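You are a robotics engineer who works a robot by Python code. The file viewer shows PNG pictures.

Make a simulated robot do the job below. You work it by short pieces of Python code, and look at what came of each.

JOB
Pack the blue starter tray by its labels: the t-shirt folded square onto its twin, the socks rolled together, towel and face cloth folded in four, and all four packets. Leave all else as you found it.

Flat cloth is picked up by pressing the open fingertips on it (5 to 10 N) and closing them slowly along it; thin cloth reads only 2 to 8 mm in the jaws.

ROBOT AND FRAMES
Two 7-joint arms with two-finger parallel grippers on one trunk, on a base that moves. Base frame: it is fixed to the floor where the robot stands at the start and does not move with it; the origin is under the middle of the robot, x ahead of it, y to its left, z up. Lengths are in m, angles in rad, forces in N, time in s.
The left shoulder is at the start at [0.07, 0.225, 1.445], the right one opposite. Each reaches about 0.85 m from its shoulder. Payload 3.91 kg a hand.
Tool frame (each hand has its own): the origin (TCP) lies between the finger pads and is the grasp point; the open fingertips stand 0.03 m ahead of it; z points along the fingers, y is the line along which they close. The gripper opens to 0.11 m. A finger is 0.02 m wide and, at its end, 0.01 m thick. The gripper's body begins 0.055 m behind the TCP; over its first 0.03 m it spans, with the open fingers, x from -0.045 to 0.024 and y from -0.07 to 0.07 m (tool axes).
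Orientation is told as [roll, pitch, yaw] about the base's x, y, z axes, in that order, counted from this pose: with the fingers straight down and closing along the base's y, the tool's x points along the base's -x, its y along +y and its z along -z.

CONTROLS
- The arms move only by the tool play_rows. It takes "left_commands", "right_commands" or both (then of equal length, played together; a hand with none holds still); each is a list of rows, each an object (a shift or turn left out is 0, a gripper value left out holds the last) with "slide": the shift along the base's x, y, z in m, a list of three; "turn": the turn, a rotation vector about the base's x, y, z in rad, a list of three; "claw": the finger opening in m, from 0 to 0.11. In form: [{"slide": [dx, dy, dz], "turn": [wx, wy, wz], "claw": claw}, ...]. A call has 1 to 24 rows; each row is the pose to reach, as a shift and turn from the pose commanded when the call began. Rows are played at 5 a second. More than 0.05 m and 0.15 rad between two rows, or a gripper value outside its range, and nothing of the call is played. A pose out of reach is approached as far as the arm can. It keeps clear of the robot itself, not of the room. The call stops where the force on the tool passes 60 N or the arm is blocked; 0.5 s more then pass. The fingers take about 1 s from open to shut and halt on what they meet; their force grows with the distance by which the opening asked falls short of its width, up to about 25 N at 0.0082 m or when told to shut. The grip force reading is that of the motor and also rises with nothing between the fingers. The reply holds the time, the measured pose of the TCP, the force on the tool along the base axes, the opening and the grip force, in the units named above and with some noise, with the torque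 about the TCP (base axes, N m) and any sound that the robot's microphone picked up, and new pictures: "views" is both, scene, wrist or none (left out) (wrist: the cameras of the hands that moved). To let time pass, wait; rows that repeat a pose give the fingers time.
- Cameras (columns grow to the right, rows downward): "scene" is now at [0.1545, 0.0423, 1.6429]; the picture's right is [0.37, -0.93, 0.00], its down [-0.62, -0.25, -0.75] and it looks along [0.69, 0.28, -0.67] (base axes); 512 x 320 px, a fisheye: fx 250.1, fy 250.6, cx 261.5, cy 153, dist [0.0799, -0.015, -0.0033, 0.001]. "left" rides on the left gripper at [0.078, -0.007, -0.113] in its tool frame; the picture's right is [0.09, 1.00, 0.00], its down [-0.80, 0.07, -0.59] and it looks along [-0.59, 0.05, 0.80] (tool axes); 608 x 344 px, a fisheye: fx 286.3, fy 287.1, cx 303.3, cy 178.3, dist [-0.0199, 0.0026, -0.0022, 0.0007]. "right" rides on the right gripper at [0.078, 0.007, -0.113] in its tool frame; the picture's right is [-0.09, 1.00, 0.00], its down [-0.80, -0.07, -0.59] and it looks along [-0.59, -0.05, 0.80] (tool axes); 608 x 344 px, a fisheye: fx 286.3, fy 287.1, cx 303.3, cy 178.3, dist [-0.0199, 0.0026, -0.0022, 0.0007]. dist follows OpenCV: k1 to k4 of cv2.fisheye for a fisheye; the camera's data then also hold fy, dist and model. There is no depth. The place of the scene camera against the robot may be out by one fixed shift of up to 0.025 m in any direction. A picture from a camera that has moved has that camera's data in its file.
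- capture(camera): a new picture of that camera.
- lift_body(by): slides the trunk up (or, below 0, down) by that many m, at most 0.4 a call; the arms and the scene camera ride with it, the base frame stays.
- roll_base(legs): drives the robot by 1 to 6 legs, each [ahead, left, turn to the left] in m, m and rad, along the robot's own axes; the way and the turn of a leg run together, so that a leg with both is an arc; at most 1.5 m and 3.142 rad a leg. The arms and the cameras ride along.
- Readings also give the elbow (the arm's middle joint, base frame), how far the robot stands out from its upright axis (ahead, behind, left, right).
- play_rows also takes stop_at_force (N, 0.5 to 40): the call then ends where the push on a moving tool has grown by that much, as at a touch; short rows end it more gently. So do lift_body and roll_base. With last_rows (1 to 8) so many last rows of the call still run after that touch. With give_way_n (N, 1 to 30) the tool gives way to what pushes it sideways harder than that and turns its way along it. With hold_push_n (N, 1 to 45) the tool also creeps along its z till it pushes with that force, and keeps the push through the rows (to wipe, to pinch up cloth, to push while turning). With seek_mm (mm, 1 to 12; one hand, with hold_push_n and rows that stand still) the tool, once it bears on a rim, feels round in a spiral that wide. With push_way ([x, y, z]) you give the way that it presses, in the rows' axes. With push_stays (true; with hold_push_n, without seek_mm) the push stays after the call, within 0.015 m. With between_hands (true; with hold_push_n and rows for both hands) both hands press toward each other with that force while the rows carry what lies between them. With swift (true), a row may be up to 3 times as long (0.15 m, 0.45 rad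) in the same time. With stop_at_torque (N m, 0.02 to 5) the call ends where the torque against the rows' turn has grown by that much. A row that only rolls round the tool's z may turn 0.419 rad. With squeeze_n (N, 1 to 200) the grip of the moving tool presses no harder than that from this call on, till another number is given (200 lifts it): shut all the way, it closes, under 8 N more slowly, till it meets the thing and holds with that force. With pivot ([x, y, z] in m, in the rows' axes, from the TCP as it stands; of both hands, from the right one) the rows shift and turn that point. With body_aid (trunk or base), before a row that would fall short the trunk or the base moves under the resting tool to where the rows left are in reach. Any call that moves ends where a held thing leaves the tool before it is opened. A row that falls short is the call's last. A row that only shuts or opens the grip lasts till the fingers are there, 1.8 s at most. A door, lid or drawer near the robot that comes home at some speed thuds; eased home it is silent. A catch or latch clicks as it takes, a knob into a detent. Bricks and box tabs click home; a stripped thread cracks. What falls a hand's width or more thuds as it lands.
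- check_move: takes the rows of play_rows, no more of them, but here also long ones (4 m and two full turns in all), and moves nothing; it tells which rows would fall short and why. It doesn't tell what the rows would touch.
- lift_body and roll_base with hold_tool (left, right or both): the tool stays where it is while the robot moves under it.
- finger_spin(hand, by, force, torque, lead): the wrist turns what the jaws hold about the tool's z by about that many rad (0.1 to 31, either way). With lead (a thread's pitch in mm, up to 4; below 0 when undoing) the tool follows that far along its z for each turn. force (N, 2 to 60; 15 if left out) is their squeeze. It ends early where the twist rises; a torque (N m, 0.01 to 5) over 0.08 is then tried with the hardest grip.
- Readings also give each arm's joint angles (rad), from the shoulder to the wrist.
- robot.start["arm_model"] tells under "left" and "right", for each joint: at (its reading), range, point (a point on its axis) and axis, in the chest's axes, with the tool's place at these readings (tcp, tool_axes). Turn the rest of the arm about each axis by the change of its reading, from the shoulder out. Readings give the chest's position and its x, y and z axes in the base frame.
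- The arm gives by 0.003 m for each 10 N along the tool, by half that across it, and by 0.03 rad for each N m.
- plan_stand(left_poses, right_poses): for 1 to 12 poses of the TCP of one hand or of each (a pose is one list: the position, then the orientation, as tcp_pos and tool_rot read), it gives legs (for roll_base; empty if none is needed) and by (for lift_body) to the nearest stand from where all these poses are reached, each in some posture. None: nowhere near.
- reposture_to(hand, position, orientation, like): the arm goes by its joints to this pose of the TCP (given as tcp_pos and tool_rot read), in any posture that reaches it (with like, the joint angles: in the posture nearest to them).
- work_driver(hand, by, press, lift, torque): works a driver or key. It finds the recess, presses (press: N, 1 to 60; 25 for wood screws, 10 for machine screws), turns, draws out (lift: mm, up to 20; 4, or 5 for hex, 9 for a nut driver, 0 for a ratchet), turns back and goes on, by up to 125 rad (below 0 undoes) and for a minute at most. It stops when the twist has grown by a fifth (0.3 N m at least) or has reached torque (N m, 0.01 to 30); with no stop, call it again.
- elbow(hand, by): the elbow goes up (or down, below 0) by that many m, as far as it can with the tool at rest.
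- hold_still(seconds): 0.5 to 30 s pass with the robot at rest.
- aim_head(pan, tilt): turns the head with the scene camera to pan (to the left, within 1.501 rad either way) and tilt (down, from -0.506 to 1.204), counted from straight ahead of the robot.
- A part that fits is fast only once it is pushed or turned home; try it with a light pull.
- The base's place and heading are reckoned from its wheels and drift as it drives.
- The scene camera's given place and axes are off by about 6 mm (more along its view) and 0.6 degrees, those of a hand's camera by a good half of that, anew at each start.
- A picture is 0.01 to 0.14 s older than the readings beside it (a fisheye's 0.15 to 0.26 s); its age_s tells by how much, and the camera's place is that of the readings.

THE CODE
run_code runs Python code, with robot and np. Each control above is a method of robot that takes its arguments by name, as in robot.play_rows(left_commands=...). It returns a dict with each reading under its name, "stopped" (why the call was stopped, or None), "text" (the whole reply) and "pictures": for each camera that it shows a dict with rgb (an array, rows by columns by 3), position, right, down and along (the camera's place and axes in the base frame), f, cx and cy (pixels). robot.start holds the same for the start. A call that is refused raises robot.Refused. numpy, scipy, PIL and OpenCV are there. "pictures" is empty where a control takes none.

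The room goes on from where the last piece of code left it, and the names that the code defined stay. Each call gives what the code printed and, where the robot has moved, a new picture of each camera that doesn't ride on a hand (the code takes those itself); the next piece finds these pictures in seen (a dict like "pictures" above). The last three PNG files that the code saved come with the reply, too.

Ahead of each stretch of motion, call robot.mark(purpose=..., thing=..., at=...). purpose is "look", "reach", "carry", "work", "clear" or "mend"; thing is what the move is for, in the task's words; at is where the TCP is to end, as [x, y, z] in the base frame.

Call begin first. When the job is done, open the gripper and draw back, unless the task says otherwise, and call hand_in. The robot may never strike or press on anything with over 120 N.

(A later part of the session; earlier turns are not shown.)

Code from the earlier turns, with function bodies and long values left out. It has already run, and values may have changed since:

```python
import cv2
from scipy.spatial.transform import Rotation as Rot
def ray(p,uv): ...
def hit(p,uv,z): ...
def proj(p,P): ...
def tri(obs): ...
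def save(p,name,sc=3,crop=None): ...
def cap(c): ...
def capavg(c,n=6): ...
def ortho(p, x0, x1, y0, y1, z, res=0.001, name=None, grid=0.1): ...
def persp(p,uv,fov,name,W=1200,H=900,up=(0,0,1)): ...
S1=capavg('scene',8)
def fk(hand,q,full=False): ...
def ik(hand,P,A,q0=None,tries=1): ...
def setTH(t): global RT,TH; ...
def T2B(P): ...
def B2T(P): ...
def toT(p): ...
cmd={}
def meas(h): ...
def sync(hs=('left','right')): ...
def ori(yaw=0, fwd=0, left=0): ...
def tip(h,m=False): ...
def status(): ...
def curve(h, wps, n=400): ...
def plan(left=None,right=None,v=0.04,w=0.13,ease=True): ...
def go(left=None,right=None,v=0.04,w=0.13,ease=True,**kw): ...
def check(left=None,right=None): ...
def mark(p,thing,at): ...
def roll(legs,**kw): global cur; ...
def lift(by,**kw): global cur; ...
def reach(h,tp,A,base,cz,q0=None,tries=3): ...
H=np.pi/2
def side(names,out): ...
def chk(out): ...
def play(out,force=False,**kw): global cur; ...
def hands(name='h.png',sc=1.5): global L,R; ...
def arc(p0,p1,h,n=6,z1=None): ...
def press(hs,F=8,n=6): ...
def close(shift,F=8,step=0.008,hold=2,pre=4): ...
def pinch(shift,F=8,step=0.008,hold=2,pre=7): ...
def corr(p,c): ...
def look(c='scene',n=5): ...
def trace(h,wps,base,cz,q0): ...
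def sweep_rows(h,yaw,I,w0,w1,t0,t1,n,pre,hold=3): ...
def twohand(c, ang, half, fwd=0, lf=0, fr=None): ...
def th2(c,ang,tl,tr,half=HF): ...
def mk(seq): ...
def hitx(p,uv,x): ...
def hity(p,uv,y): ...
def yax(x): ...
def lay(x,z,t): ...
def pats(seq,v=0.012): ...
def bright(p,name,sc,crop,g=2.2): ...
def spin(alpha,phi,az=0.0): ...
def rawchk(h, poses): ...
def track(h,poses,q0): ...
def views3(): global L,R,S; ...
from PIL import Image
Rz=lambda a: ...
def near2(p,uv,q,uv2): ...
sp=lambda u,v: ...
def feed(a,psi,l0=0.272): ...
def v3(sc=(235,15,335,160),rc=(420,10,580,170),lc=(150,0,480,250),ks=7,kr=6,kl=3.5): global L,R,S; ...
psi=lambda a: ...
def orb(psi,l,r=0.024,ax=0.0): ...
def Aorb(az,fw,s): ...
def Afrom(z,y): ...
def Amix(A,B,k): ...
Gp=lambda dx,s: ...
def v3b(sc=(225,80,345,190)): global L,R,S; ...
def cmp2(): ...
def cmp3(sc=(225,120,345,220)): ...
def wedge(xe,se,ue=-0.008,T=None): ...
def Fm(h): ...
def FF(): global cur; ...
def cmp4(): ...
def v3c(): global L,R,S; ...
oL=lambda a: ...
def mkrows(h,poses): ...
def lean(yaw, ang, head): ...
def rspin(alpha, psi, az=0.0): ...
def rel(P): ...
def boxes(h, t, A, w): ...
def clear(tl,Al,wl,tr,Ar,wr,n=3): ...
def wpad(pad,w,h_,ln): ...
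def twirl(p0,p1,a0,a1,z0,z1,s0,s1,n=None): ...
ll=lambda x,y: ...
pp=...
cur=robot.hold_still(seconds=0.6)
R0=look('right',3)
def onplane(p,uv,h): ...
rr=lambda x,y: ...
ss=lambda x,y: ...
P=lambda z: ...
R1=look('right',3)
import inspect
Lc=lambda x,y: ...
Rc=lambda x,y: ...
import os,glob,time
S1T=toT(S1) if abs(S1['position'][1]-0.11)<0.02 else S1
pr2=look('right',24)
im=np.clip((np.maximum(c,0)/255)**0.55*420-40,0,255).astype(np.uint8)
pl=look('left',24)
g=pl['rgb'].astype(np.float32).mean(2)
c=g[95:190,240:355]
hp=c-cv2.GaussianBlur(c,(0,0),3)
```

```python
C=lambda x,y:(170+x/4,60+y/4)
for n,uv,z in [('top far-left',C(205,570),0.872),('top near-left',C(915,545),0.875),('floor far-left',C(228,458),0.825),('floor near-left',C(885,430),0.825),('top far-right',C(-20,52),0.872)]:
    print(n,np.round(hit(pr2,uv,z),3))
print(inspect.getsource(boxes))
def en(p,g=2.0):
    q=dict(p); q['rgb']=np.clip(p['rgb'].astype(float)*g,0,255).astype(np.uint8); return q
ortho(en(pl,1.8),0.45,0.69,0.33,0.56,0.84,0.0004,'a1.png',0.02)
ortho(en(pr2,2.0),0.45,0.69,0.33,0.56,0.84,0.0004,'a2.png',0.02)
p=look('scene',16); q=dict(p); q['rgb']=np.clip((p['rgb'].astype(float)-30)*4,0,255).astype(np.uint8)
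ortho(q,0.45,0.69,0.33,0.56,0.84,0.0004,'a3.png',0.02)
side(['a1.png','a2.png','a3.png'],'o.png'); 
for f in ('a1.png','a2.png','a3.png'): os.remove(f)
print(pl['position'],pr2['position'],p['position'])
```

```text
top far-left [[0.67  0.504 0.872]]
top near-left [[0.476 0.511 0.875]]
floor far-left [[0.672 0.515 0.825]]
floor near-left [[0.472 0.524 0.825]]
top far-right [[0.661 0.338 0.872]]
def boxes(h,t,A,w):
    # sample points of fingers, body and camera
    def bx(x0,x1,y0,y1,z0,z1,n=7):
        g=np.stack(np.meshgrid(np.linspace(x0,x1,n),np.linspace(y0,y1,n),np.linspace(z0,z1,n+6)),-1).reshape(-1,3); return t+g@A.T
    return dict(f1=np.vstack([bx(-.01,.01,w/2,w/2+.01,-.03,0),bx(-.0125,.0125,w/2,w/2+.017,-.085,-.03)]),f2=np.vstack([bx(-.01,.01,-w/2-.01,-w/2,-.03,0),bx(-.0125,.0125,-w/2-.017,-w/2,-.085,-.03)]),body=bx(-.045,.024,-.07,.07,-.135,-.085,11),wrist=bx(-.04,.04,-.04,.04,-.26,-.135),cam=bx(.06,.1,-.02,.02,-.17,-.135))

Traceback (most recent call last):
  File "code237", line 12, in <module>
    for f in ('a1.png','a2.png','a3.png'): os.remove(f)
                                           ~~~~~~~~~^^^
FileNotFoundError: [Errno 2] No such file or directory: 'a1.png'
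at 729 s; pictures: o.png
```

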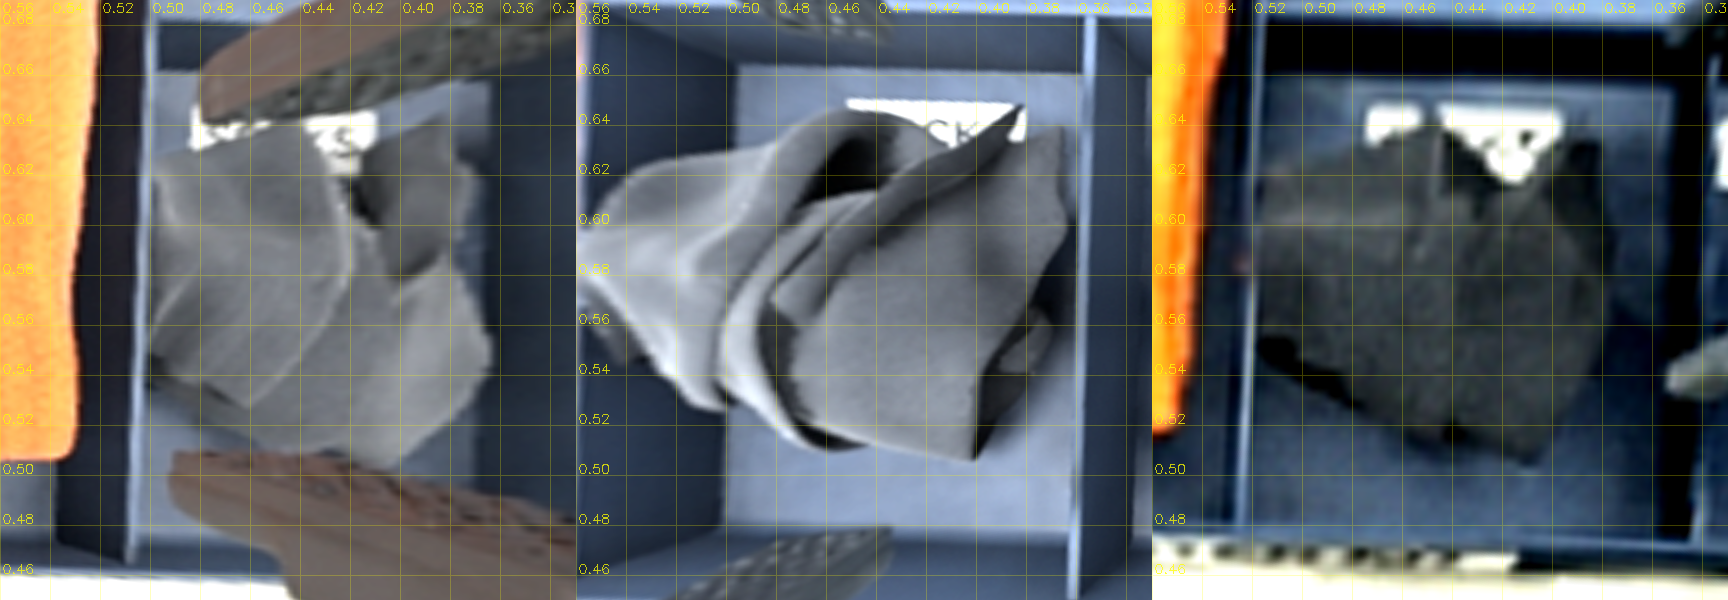

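```python
base=(0.166,0.584,-0.026); cz=1.3416
q0=cur['right_joint angles']
path=[((0.57,0.33,0.95),rspin(1.0,2.7,0)),((0.57,0.30,0.98),rspin(0.8,2.1,0)),((0.58,0.30,0.99),rspin(0.6,1.4,0)),((0.59,0.32,0.99),rspin(0.4,0.7,0)),((0.60,0.35,0.98),rspin(0.25,0.0,-0.1))]
T=track('right',path,q0)
for r in T: print(np.round(r[0],2),round(r[1],4),np.round(r[2],2))
print()
T2=track('right',[((0.59,0.46,0.975),rspin(0.25,ps,-0.1)) for ps in np.arange(0,6.3,0.6)],T[-1][0])
for r in T2: print(np.round(r[0],2),round(r[1],4),np.round(r[2],2))
for ps in (0,1.5,3.14,4.7): print(ps,clear((0.58,0.55,0.96),ori(-H-0.05,0,-0.15),0.012,(0.585,0.50,0.975),rspin(0.25,ps,-0.1),0.01))
```

```text
[ 0.67  1.23 -0.94  1.78 -1.18  0.22 -0.05] 0.0 [0.3  0.08 1.26]
[ 0.69  1.32 -0.96  1.67 -1.15  0.53 -0.77] 0.0 [0.29 0.07 1.28]
[ 0.76  1.28 -1.07  1.52 -1.13  0.76 -1.57] 0.0 [0.3  0.07 1.27]
[ 0.83  1.21 -1.24  1.4  -1.02  0.99 -2.28] 0.0 [0.32 0.08 1.26]
[ 0.68  1.2  -1.23  1.45 -0.62  1.05 -2.73] 0.0 [0.3  0.08 1.25]

[ 0.58  1.1  -1.17  1.65 -0.48  0.78 -2.59] 0.0 [0.31 0.09 1.22]
[ 0.5   1.08 -1.06  1.65 -0.56  0.76 -2.04] 0.0 [0.3  0.1  1.21]
[ 0.43  1.05 -0.94  1.64 -0.65  0.74 -1.49] 0.0 [0.3 0.1 1.2]
[ 0.36  1.01 -0.82  1.62 -0.75  0.72 -0.94] 0.0 [0.29 0.11 1.19]
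[ 0.3   0.97 -0.7   1.61 -0.85  0.68 -0.4 ] 0.0 [0.29 0.11 1.17]
[ 0.24  0.91 -0.59  1.59 -0.96  0.64  0.14] 0.0 [0.28 0.12 1.16]
[ 0.2   0.85 -0.49  1.57 -1.06  0.6   0.69] 0.0 [0.28 0.13 1.15]
[ 0.17  0.79 -0.39  1.55 -1.16  0.54  1.24] 0.0 [0.28 0.15 1.13]
[ 0.15  0.73 -0.31  1.52 -1.25  0.49  1.79] 0.0 [0.27 0.16 1.12]
[ 0.13  0.67 -0.23  1.5  -1.33  0.43  2.36] 0.0 [0.27 0.17 1.11]
[ 0.13  0.62 -0.16  1.49 -1.4   0.38  2.93] 0.0 [0.27 0.18 1.1 ]
0 [(0.039, 'Lf2', 'Rf2'), (0.04, 'Lf1', 'Rf1'), (0.04, 'Lf1', 'Rf2')]
1.5 [(0.038, 'Lf1', 'Rf2'), (0.038, 'Lf2', 'Rf2'), (0.042, 'Lf1', 'Rf1')]
3.14 [(0.039, 'Lf2', 'Rf1'), (0.04, 'Lf1', 'Rf1'), (0.04, 'Lf1', 'Rf2')]
4.7 [(0.038, 'Lf1', 'Rf1'), (0.038, 'Lf2', 'Rf1'), (0.042, 'Lf1', 'Rf2')]
at 729 s; pictures: none, as the robot has not moved
```

```python
mark('mend','socks',(0.582,0.481,0.831))
AL=ori(-H-0.05,0,-0.15)
go(left=[((0.57,0.53,0.98),None,0.085),((0.581,0.492,0.925),AL,0.11)],
   right=[((0.57,0.31,0.96),rspin(0.95,2.5,0),0.08),((0.58,0.29,0.99),rspin(0.6,1.4,0),0.06)],ease=False)
pl=look('left',6)
go(left=[((0.582,0.489,0.905),AL,0.11),((0.582,0.486,0.885),AL,0.11)],
   right=[((0.59,0.30,0.99),rspin(0.4,0.7,0),0.05),((0.60,0.32,0.98),rspin(0.25,0.0,-0.1),0.04)],ease=False)
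status()
pl=look('left',8); bright(pl,'l.png',2.5,(120,20,500,260),1.7)
pr=look('right',8); bright(pr,'r.png',2.5,(120,20,500,260),1.7)
```

```text
left tip [0.5823 0.4848 0.8855] z [ 0.   -0.15 -0.99] y [ 1.   -0.05  0.01] w 0.11 gf 0.0 F [-2.2  1.2  0.6] elb [0.53 0.8  1.27] q [ 1.33  0.07 -1.82  1.41 -1.11 -0.17  1.29]
right tip [0.5998 0.3186 0.9796] z [ 0.1   0.96 -0.25] y [ 1.  -0.1  0. ] w 0.0413 gf 0.0 F [-2.6 -0.4  0.6] elb [0.31 0.08 1.25] q [ 0.7   1.21 -1.22  1.38 -0.72  1.12 -2.83]
base [0.166 0.584] -0.026 chest z 1.3429 t 735.9 stopped None
EXTRA ["left joints allow a turn about the tool's z of: [4.887, -1.92]", "right joints allow a turn about the tool's z of: [6.283, -1.222]"]
at 736 s; pictures: scene, l.png, r.png
```

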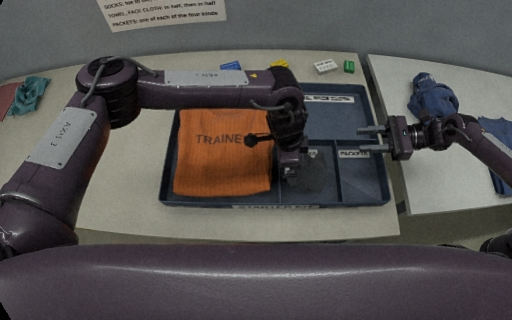

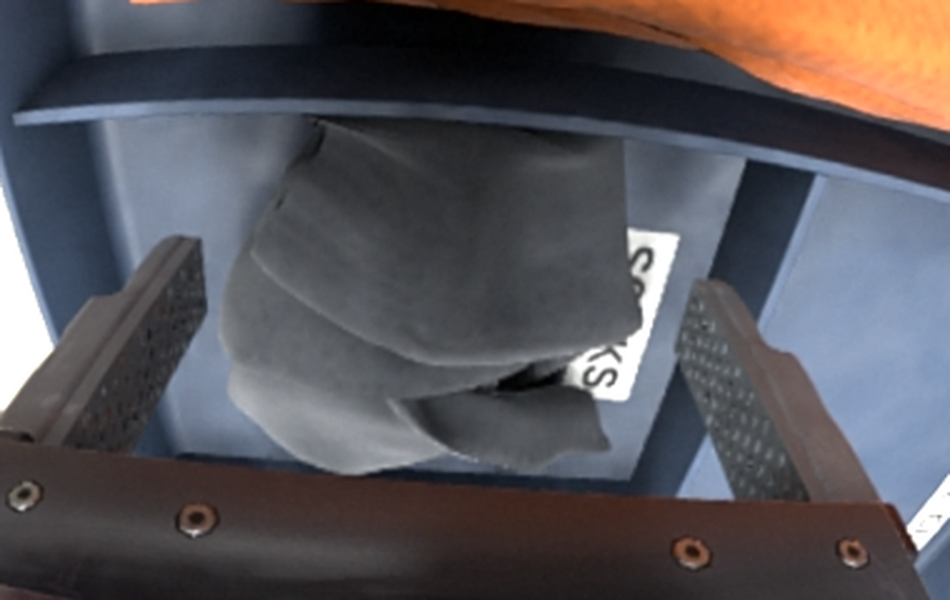

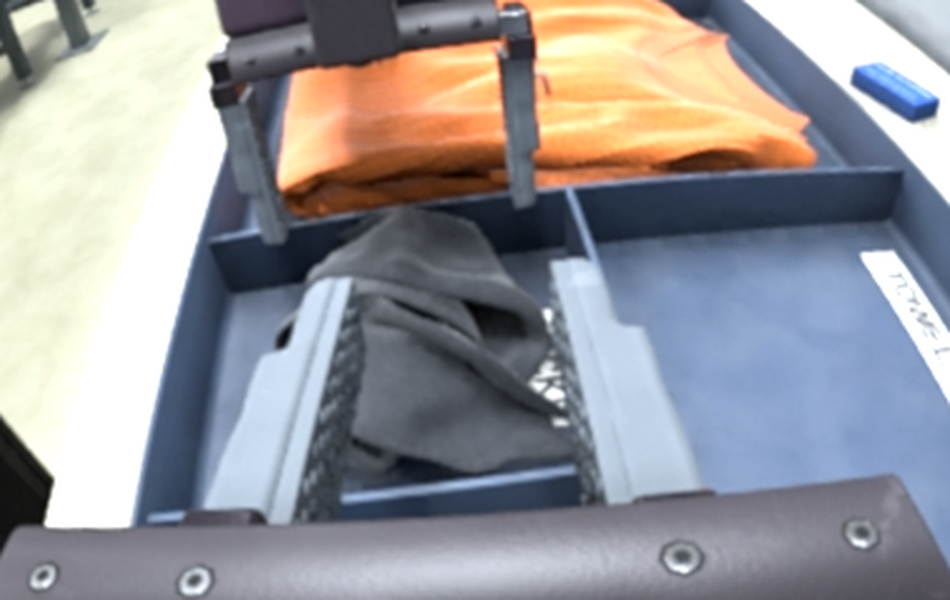

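```python
im=en(pl,1.7)['rgb'].copy(); im=cv2.resize(im,None,fx=3,fy=3,interpolation=cv2.INTER_CUBIC)
t=np.array((0.583,0.482,0.831))
for dz,col in ((0,(255,0,0)),(0.02,(0,255,0))):
  for s in (-1,1):
    pts=[t+[0,0.15*dz,dz]+AL@np.array([a,s*b,0]) for a,b in ((-.01,.055),(.01,.055),(.01,.065),(-.01,.065))]
    uv=(proj(pl,np.array(pts))+0.5)*3
    cv2.polylines(im,[uv.astype(np.int32)],True,col,1)
Image.fromarray(im[90:700,450:1400]).save('l.png')
```

```text
at 736 s; pictures: l.png
```

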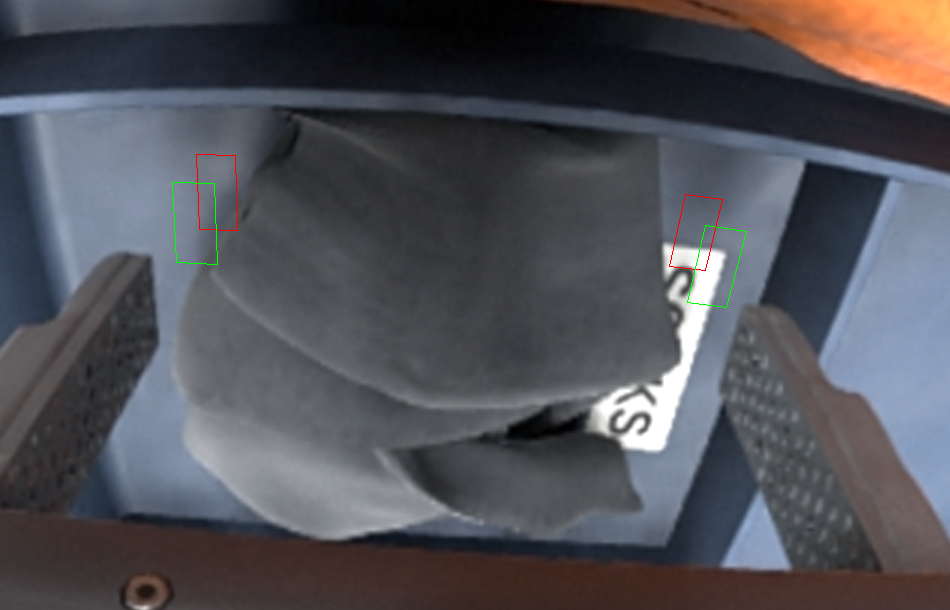

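```python
mark('mend','socks',(0.582,0.483,0.86))
go(left=[((0.582,0.482,0.85),AL,0.11),((0.582,0.480,0.829),AL,0.11)],v=0.025)
ws=[(0.829,0.098),(0.829,0.088),(0.830,0.078),(0.832,0.07),(0.835,0.063),(0.839,0.057),(0.843,0.052),(0.847,0.048)]
out={'left':[(np.array((0.582,0.480,z))-0.03*AL[:,2],AL,w) for z,w in ws]}
play(out,force=True)
status()
pl=look('left',8); bright(pl,'l.png',2.5,(120,20,500,260),1.9)
pr=look('right',8); bright(pr,'r.png',4,(200,70,420,240),1.9)
```

```text
left tip [0.5824 0.4788 0.8476] z [ 0.   -0.14 -0.99] y [ 1.   -0.05  0.01] w 0.0468 gf 0.1 F [-1.8  1.1 -1.3] elb [0.53 0.78 1.25] q [ 1.27  0.01 -1.88  1.3  -1.04 -0.17  1.24]
right tip [0.5998 0.3184 0.9795] z [ 0.1   0.96 -0.25] y [ 0.99 -0.1   0.  ] w 0.0413 gf 0.1 F [-2.  -1.   0.7] elb [0.31 0.08 1.25] q [ 0.69  1.21 -1.22  1.38 -0.72  1.12 -2.82]
base [0.165 0.584] -0.026 chest z 1.3422 t 739.7 stopped None
EXTRA ["left joints allow a turn about the tool's z of: [4.712, -2.443]"]
at 740 s; pictures: scene, l.png, r.png
```

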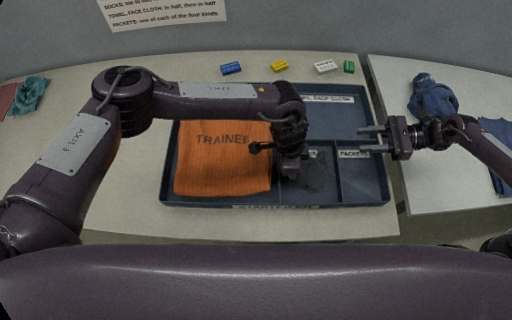

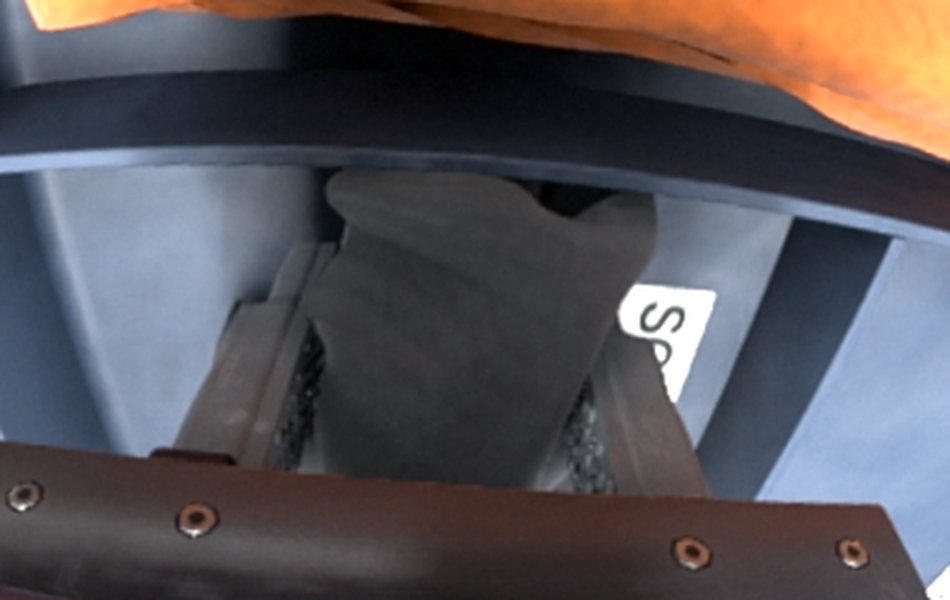

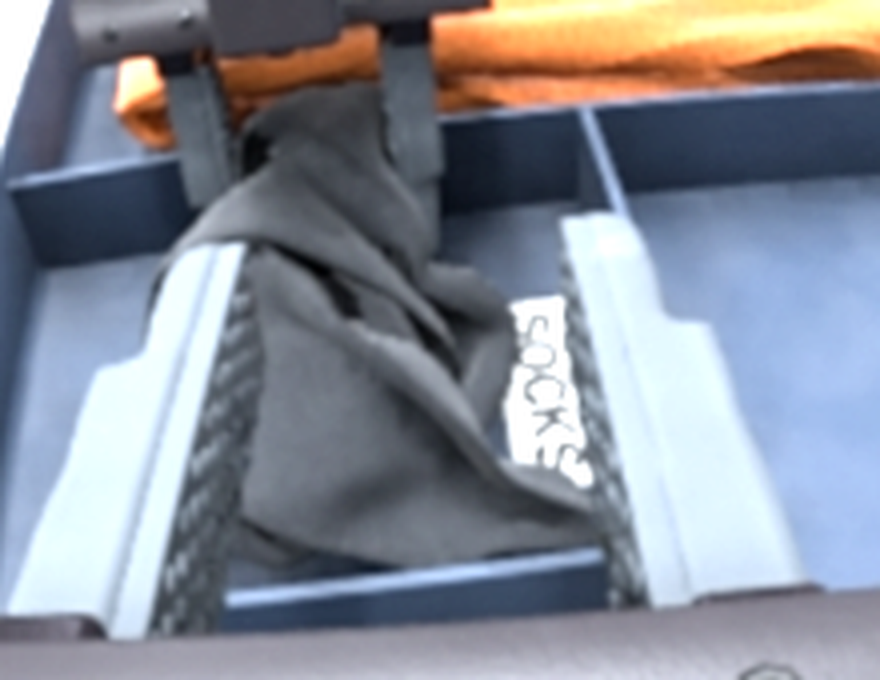

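```python
mark('mend','socks',(0.58,0.54,0.96))
ws=[(0.848,0.036),(0.848,0.025),(0.848,0.016),(0.848,0.009),(0.848,0.009)]
out={'left':[(np.array((0.582,0.480,z))-0.03*AL[:,2],AL,w) for z,w in ws]}
play(out,force=True,squeeze_n=12)
print(cur['left_width'],cur['left_grip_force'])
if cur['left_grip_force']<2:
    out={'left':[(cmd['left'][0],AL,0.005)]}; play(out,force=True); print(cur['left_width'],cur['left_grip_force'])
go(left=[((0.582,0.478,0.90),AL),((0.58,0.54,0.96),ori(-H-0.05,0,-0.3))],v=0.03)
status()
p=look('scene',8); bright(p,'s.png',8,(240,110,400,210),2.2)
pr=look('right',10); bright(pr,'r.png',4,(190,20,420,220),1.9)
```

```text
0.0105 8.0
left tip [0.5796 0.5391 0.9606] z [-0.   -0.3  -0.96] y [ 1.   -0.05  0.02] w 0.0105 gf 7.7 F [-1.3 -0.2 -0.5] elb [0.52 0.9  1.3 ] q [ 1.42  0.42 -1.72  1.78 -1.09 -0.12  1.28]
right tip [0.5998 0.3184 0.9795] z [ 0.1   0.96 -0.25] y [ 1.  -0.1  0. ] w 0.0413 gf 0.0 F [-2.4 -0.3 -0.4] elb [0.31 0.08 1.25] q [ 0.7   1.21 -1.22  1.37 -0.73  1.12 -2.83]
base [0.165 0.584] -0.026 chest z 1.3431 t 744.4 stopped None
EXTRA ["left joints allow a turn about the tool's z of: [4.712, -1.92]"]
at 745 s; pictures: scene, s.png, r.png
```

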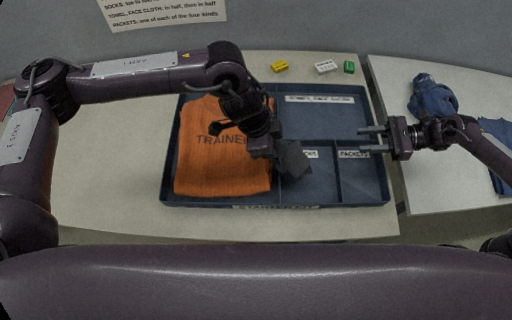

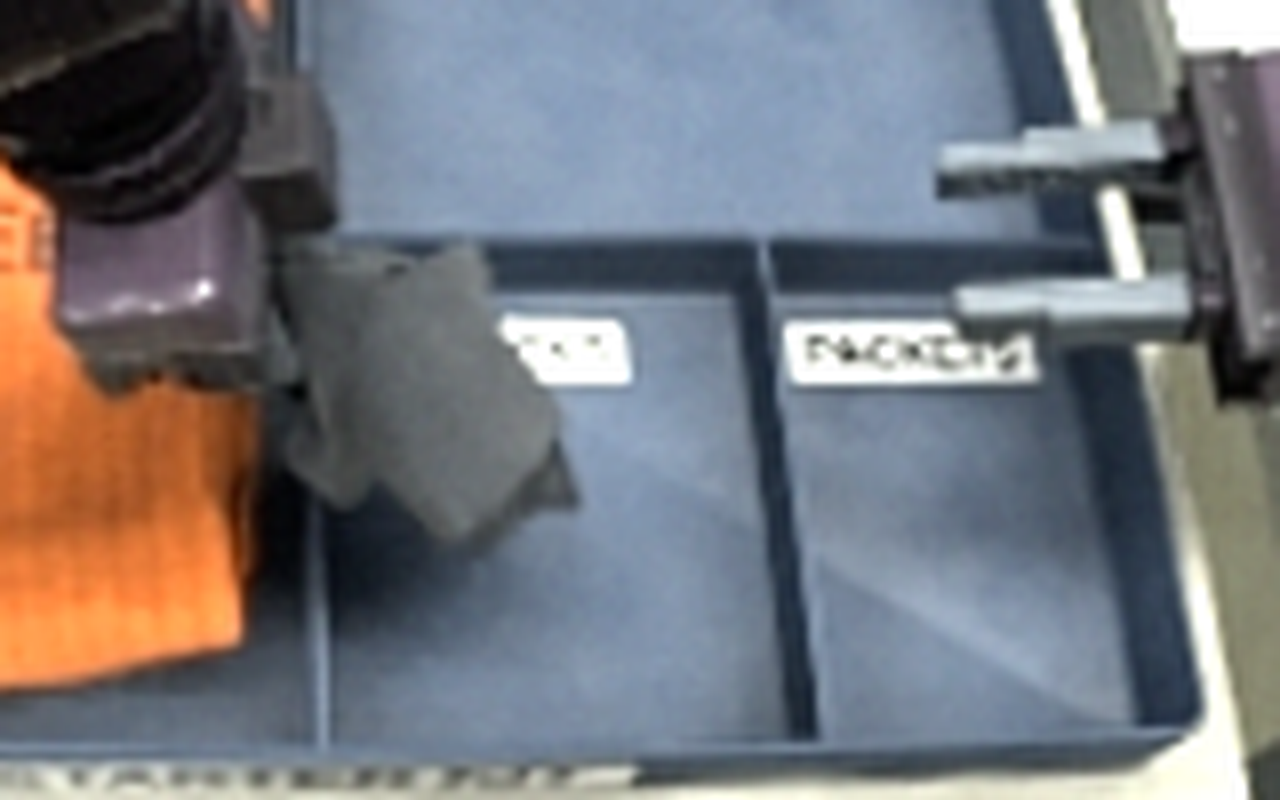

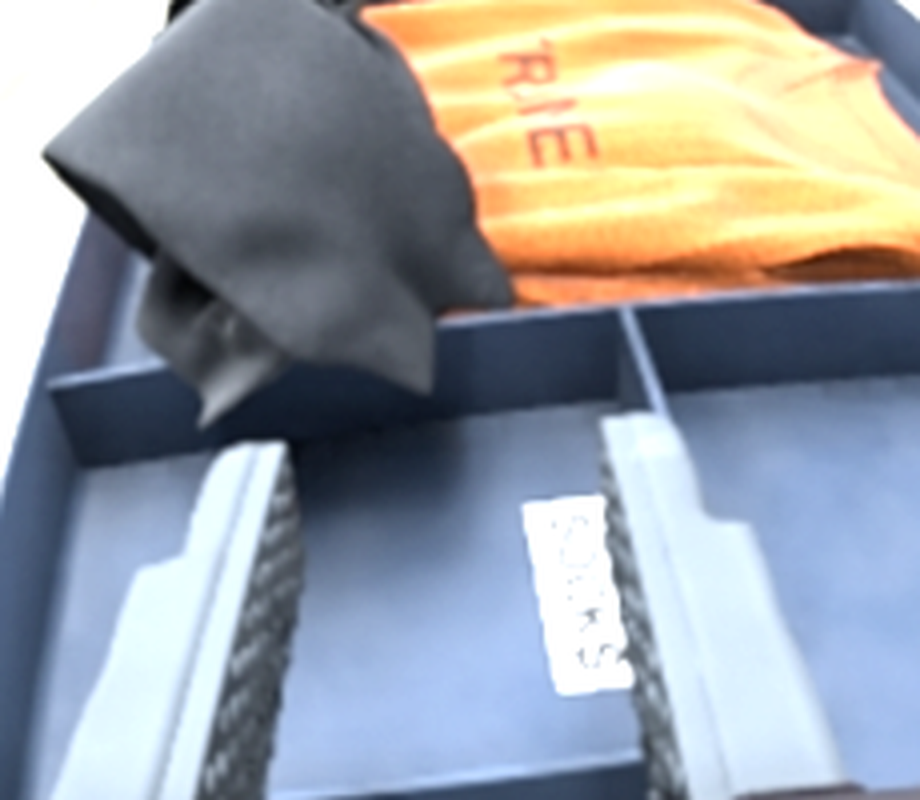

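```python
bright(pr,'r.png',4,(160,0,380,160),2.2)
pl=look('left',8); bright(pl,'l.png',2.5,(120,20,500,260),1.7)
Rc=lambda x,y:(190+x/4,20+y/4); Sc=lambda x,y:(240+x/8,110+y/8)
for n,a,b in [('near crease',(45,155),(455,540)),('B toe',(203,425),(578,505)),('A tip1',(430,392),(490,285)),('A tip2',(513,300),(465,245))]:
    print(n,[np.round(x,3) for x in near2(pr,Rc(*a),p,Sc(*b))])
```

```text
near crease [array([0.507, 0.491, 0.966]), np.float64(0.001)]
B toe [array([0.541, 0.438, 0.903]), np.float64(0.002)]
A tip1 [array([0.614, 0.455, 0.896]), np.float64(0.029)]
A tip2 [array([0.633, 0.468, 0.91 ]), np.float64(0.01)]
at 745 s; pictures: r.png, l.png
```

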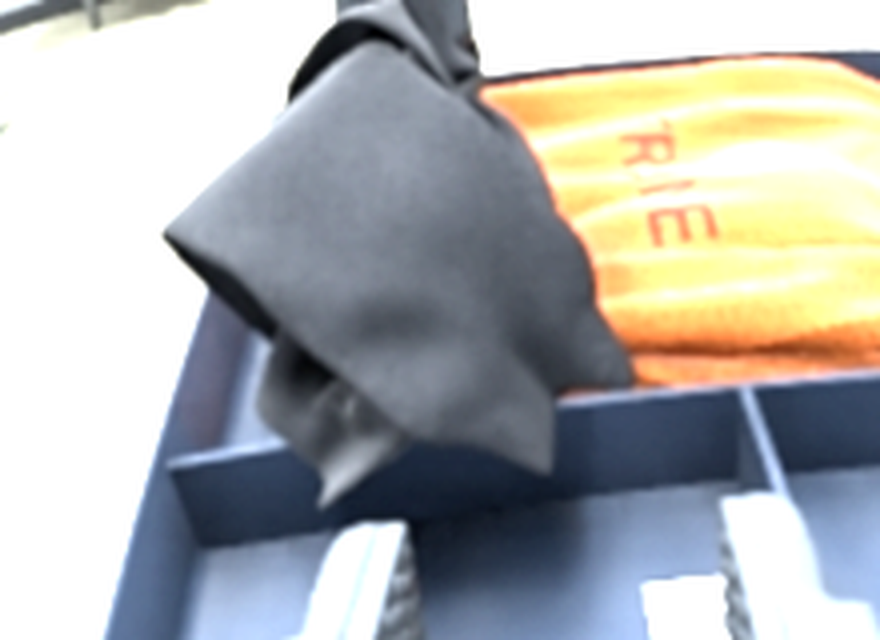

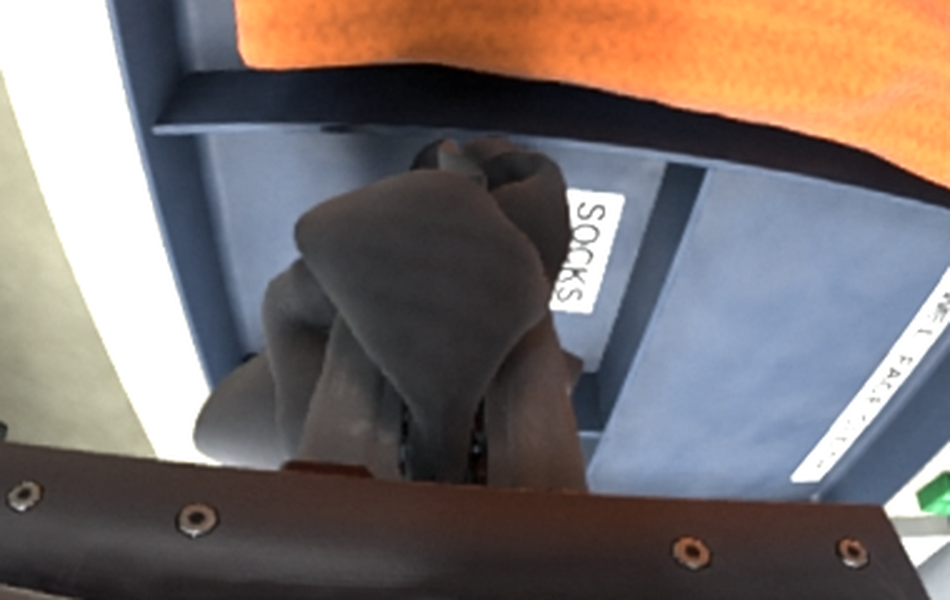

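```python
print(np.round(near2(pr,(160+385/4,40/4),p,Sc(290,270))[0],3))
c=np.array([0.76,0.5,0.4]); ax=np.cross([0,0,1],c); ax/=np.linalg.norm(ax)
AL2=Rot.from_rotvec([0,0,0.55]).as_matrix()@Rot.from_rotvec(ax*0.3).as_matrix()@cmd['left'][1]
print(np.round(AL2,2), np.round(AL2@cmd['left'][1].T@c,2))
print(reach('left',(0.60,0.58,1.05),AL2,base,cz,cur['left_joint angles'],1))
AR=rspin(0.0,0.0,-0.35)
print(reach('right',(0.56,0.40,1.0),AR,base,cz,cur['right_joint angles'],1))
for ps in (0,1.5,3,4.5,6): print(reach('right',(0.62,0.55,1.0),rspin(0.05,ps,-0.35),base,cz,np.array(cur['right_joint angles'])+[0,0,0,0,0,0,ps*0.9],1))
```

```text
[0.577 0.538 0.998]
[[-0.5   0.86  0.04]
 [ 0.74  0.45 -0.5 ]
 [-0.45 -0.22 -0.86]] [0.42 0.89 0.11]
(np.float64(0.0), array([ 1.37,  0.75, -1.46,  1.97, -1.09,  0.01,  1.74]), array([0.47, 0.99, 1.3 ]))
(np.float64(0.0), array([ 0.1 ,  1.27, -0.97,  1.75,  0.14,  0.94, -2.35]), array([0.24, 0.07, 1.24]))
(np.float64(0.0), array([ 0.31,  0.9 , -0.98,  1.74, -0.17,  0.54, -2.5 ]), array([0.29, 0.13, 1.16]))
(np.float64(0.0), array([ 0.27,  0.89, -0.92,  1.74, -0.23,  0.54, -1.03]), array([0.29, 0.13, 1.15]))
(np.float64(0.0), array([ 0.27,  0.88, -0.92,  1.74, -0.23,  0.54,  0.47]), array([0.29, 0.13, 1.15]))
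(np.float64(0.0), array([ 0.25,  0.87, -0.89,  1.74, -0.26,  0.53,  1.96]), array([0.28, 0.13, 1.15]))
(np.float64(0.0), array([-0.05,  0.31, -0.08,  1.63, -1.14,  0.24,  2.97]), array([0.23, 0.26, 1.06]))
at 745 s; pictures: none, as the robot has not moved
```

```python
mark('mend','socks',(0.57,0.60,1.05))
AR=rspin(-0.05,0.0,-0.35)
go(left=[((0.57,0.60,1.05),AL2)],right=[((0.565,0.39,1.02),AR,0.05)],v=0.03)
status()
p=look('scene',10); bright(p,'s.png',8,(220,100,380,200),2.2)
pr=look('right',10); bright(pr,'r.png',4,(180,0,440,200),2.0)
pl=look('left',8); bright(pl,'l.png',2.5,(120,20,500,260),1.9)
```

```text
left tip [0.5701 0.5992 1.0506] z [ 0.04 -0.5  -0.87] y [ 0.86  0.45 -0.22] w 0.0097 gf 10.5 F [-3.2  0.9 -0.7] elb [0.45 1.01 1.3 ] q [ 1.38  0.86 -1.48  2.11 -1.07 -0.01  1.77]
right tip [0.5642 0.3889 1.0198] z [0.34 0.94 0.05] y [ 0.94 -0.34  0.  ] w 0.0484 gf 0.0 F [-1.8 -1.2  1.9] elb [0.23 0.07 1.24] q [-0.09  1.25 -0.7   1.75  0.06  1.   -2.37]
base [0.166 0.584] -0.026 chest z 1.3431 t 747.5 stopped None
EXTRA ["left joints allow a turn about the tool's z of: [4.887, -1.222]", "right joints allow a turn about the tool's z of: [6.109, -0.698]"]
at 748 s; pictures: scene, s.png, r.png, l.png
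```

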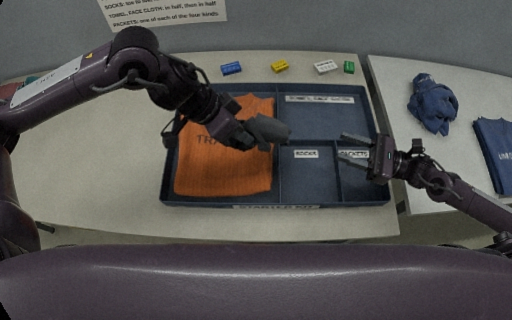

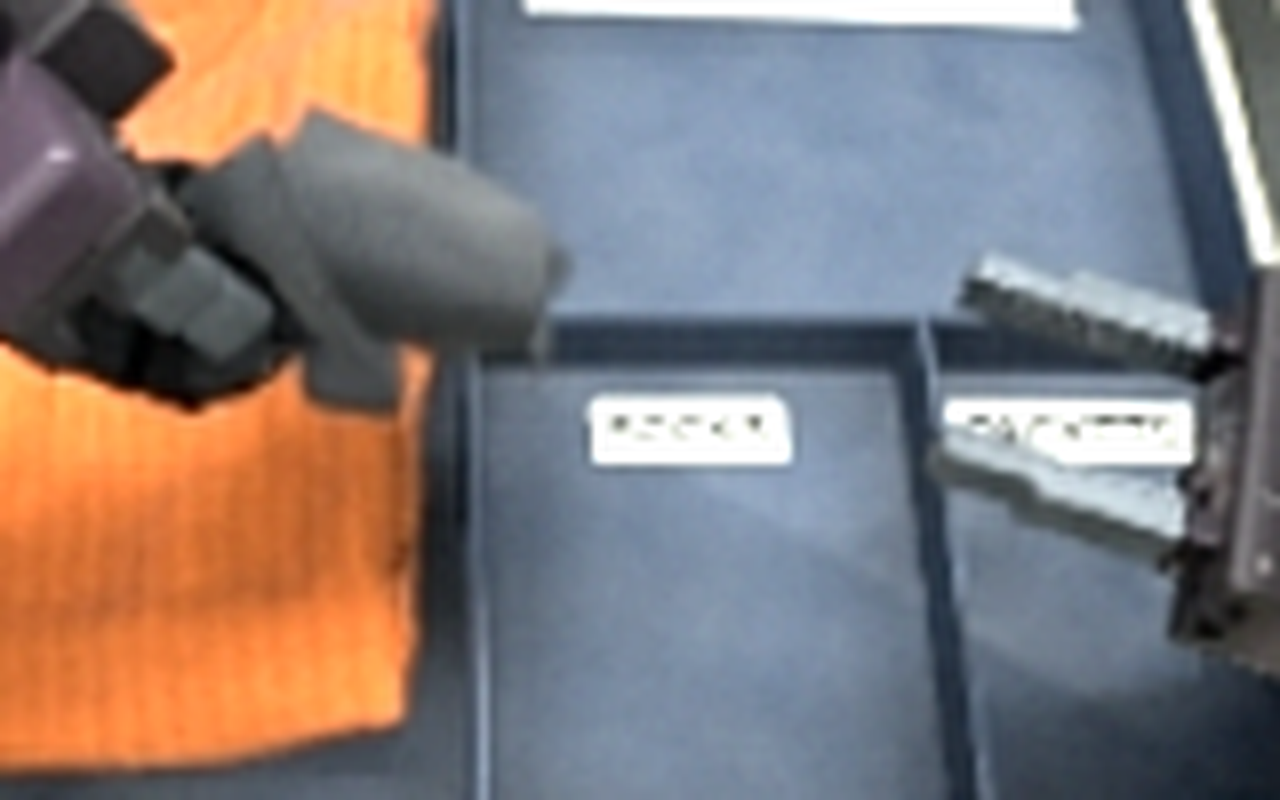

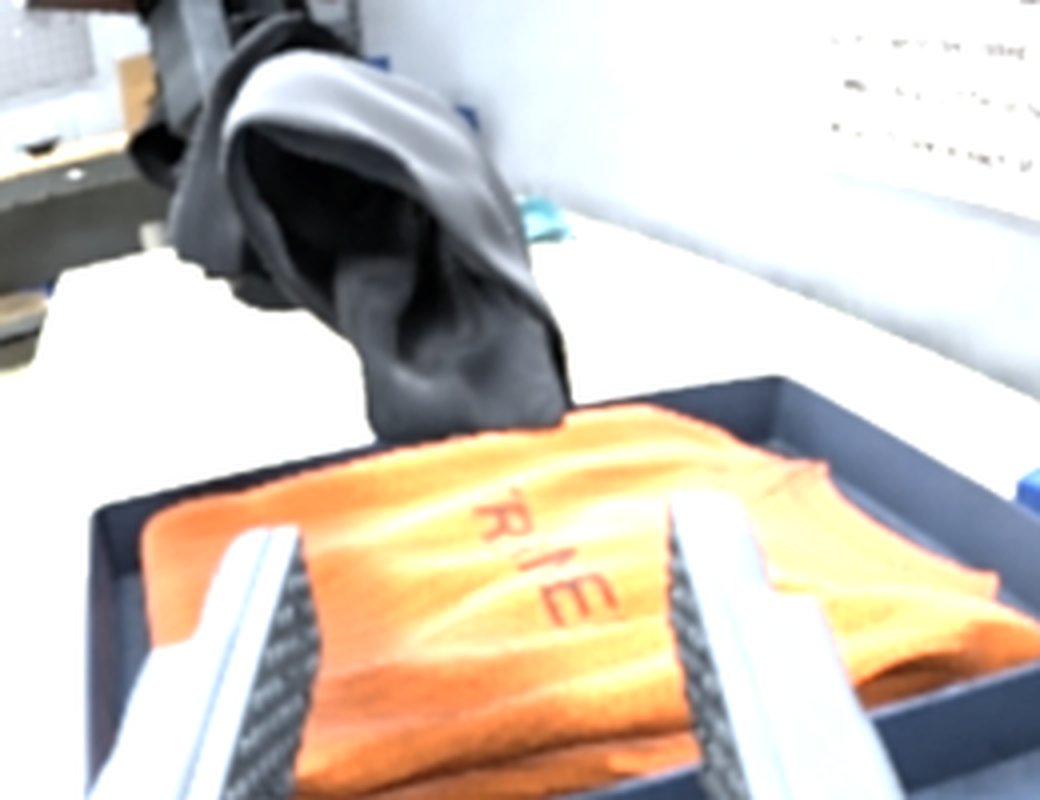

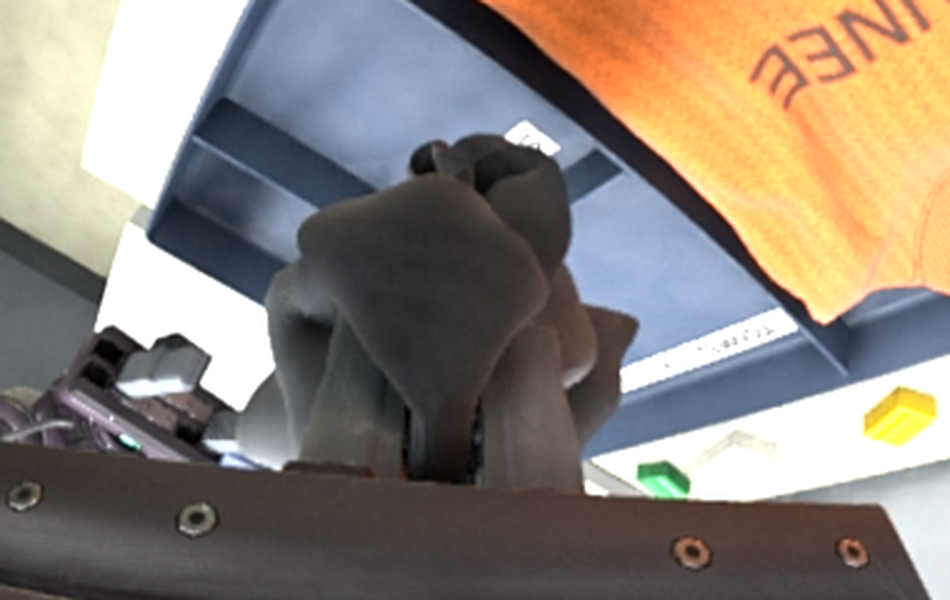

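```python
pr=look('right',24)
def gam(p,name,sc,crop,e=0.5,k=480,o=40):
    q=dict(p); g=p['rgb'].astype(np.float32); q['rgb']=np.clip((g/255)**e*k-o,0,255).astype(np.uint8); save(q,name,sc,crop)
gam(pr,'r.png',8,(205,0,335,120))
p=look('scene',24); gam(p,'s.png',14,(228,105,300,158),0.7,700,60)
print(pr['position'])
```

```text
[0.5218 0.2485 1.0906]
at 748 s; pictures: r.png, s.png
```

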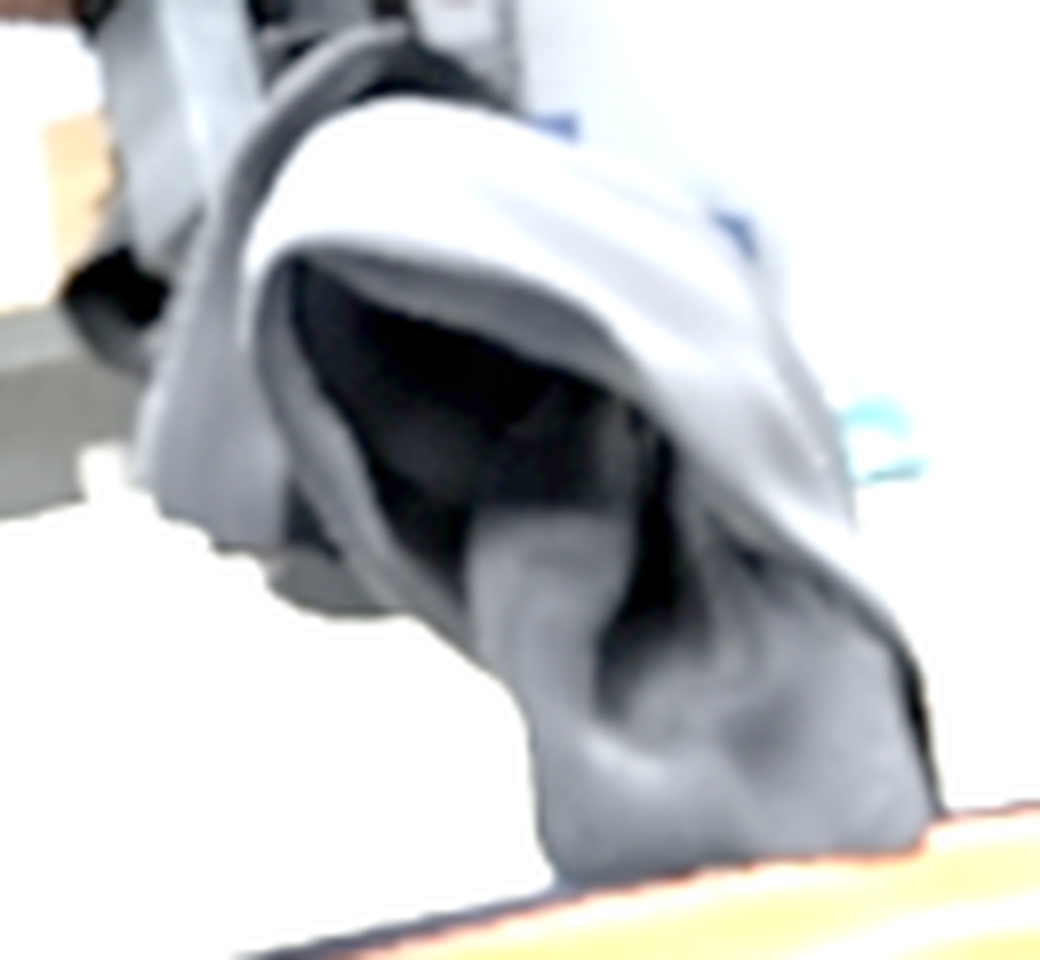

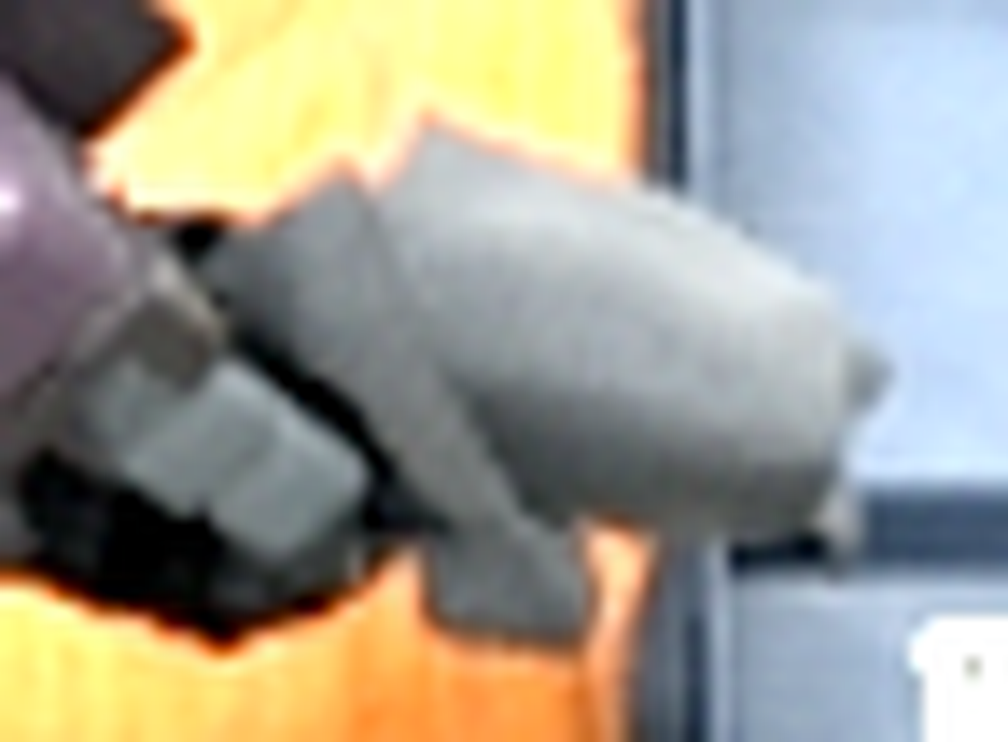

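```python
Rc=lambda x,y:(205+x/8-0.5,y/8-0.5); Sc=lambda x,y:(228+x/14-0.5,105+y/14-0.5)
for n,a,b in [('B bl',(565,890),(845,565)),('B br',(925,850),(888,375)),('A tip1',(942,815),(888,375)),('crease',(265,260),(800,520)),('crease2',(265,260),(830,450)),('A chamfer',(860,590),(820,295)),('cuff',(140,470),(575,650)),('cuff2',(140,470),(430,625)),('A far',(850,520),(430,120)),('A far2',(740,230),(430,120)),('B fold',(475,520),(845,565))]:
    print(n,[np.round(x,3) for x in near2(pr,Rc(*a),p,Sc(*b))])
Lc=lambda x,y:(120+x/2.5,20+y/2.5)
print('A tip (left cam)',[np.round(x,3) for x in near2(pl,Lc(638,322),p,Sc(430,120))])
for n,a in [('B bl',(565,890)),('B br',(925,850)),('A tip1',(942,815)),('crease',(265,260)),('B fold',(475,520))]:
    print(n,[np.round(hity(pr,Rc(*a),y)[0],3) for y in (0.49,0.51,0.53,0.56)])
```

```text
B bl [array([0.577, 0.512, 0.996]), np.float64(0.002)]
B br [array([0.619, 0.501, 0.995]), np.float64(0.002)]
A tip1 [array([0.619, 0.5  , 0.998]), np.float64(0.006)]
crease [array([0.549, 0.528, 1.075]), np.float64(0.01)]
crease2 [array([0.553, 0.524, 1.078]), np.float64(0.0)]
A chamfer [array([0.617, 0.515, 1.025]), np.float64(0.004)]
cuff [array([0.536, 0.561, 1.051]), np.float64(0.001)]
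cuff2 [array([0.539, 0.583, 1.049]), np.float64(0.004)]
A far [array([0.647, 0.581, 1.024]), np.float64(0.01)]
A far2 [array([0.626, 0.58 , 1.068]), np.float64(0.007)]
B fold [array([0.565, 0.516, 1.039]), np.float64(0.016)]
A tip (left cam) [array([0.651, 0.579, 1.011]), np.float64(0.02)]
B bl [array([0.572, 0.49 , 1.004]), array([0.576, 0.51 , 0.996]), array([0.58 , 0.53 , 0.989]), array([0.586, 0.56 , 0.978])]
B br [array([0.615, 0.49 , 0.999]), array([0.623, 0.51 , 0.992]), array([0.631, 0.53 , 0.984]), array([0.643, 0.56 , 0.973])]
A tip1 [array([0.618, 0.49 , 1.003]), array([0.626, 0.51 , 0.996]), array([0.634, 0.53 , 0.989]), array([0.646, 0.56 , 0.978])]
crease [array([0.549, 0.49 , 1.08 ]), array([0.552, 0.51 , 1.079]), array([0.554, 0.53 , 1.078]), array([0.557, 0.56 , 1.076])]
B fold [array([0.567, 0.49 , 1.048]), array([0.571, 0.51 , 1.044]), array([0.575, 0.53 , 1.04 ]), array([0.581, 0.56 , 1.035])]
at 748 s; pictures: none, as the robot has not moved
```

```python
mark('mend','socks',(0.603,0.52,1.004))
AR=rspin(-0.08,0.0,-0.35)
prA=pr
go(right=[((0.591,0.485,1.003),AR,0.075)],v=0.03)
status()
pr=look('right',16); gam(pr,'r.png',4,(190,0,430,170),0.55,420,35)
p=look('scene',16); gam(p,'s.png',10,(228,105,340,170),0.7,700,60)
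```

```text
left tip [0.5704 0.5992 1.0505] z [ 0.04 -0.5  -0.87] y [ 0.86  0.45 -0.22] w 0.0097 gf 10.7 F [-2.9  0.4 -0.3] elb [0.45 1.01 1.3 ] q [ 1.38  0.86 -1.48  2.11 -1.07 -0.01  1.77]
right tip [0.5903 0.484  1.0029] z [0.34 0.94 0.08] y [ 0.94 -0.34 -0.  ] w 0.0753 gf 0.0 F [-3.1  0.3  1.3] elb [0.26 0.11 1.17] q [ 0.11  1.01 -0.85  1.72 -0.1   0.82 -2.51]
base [0.165 0.584] -0.026 chest z 1.3431 t 749.9 stopped None
EXTRA ["right joints allow a turn about the tool's z of: [6.109, -0.698]"]
at 750 s; pictures: scene, r.png, s.png
```

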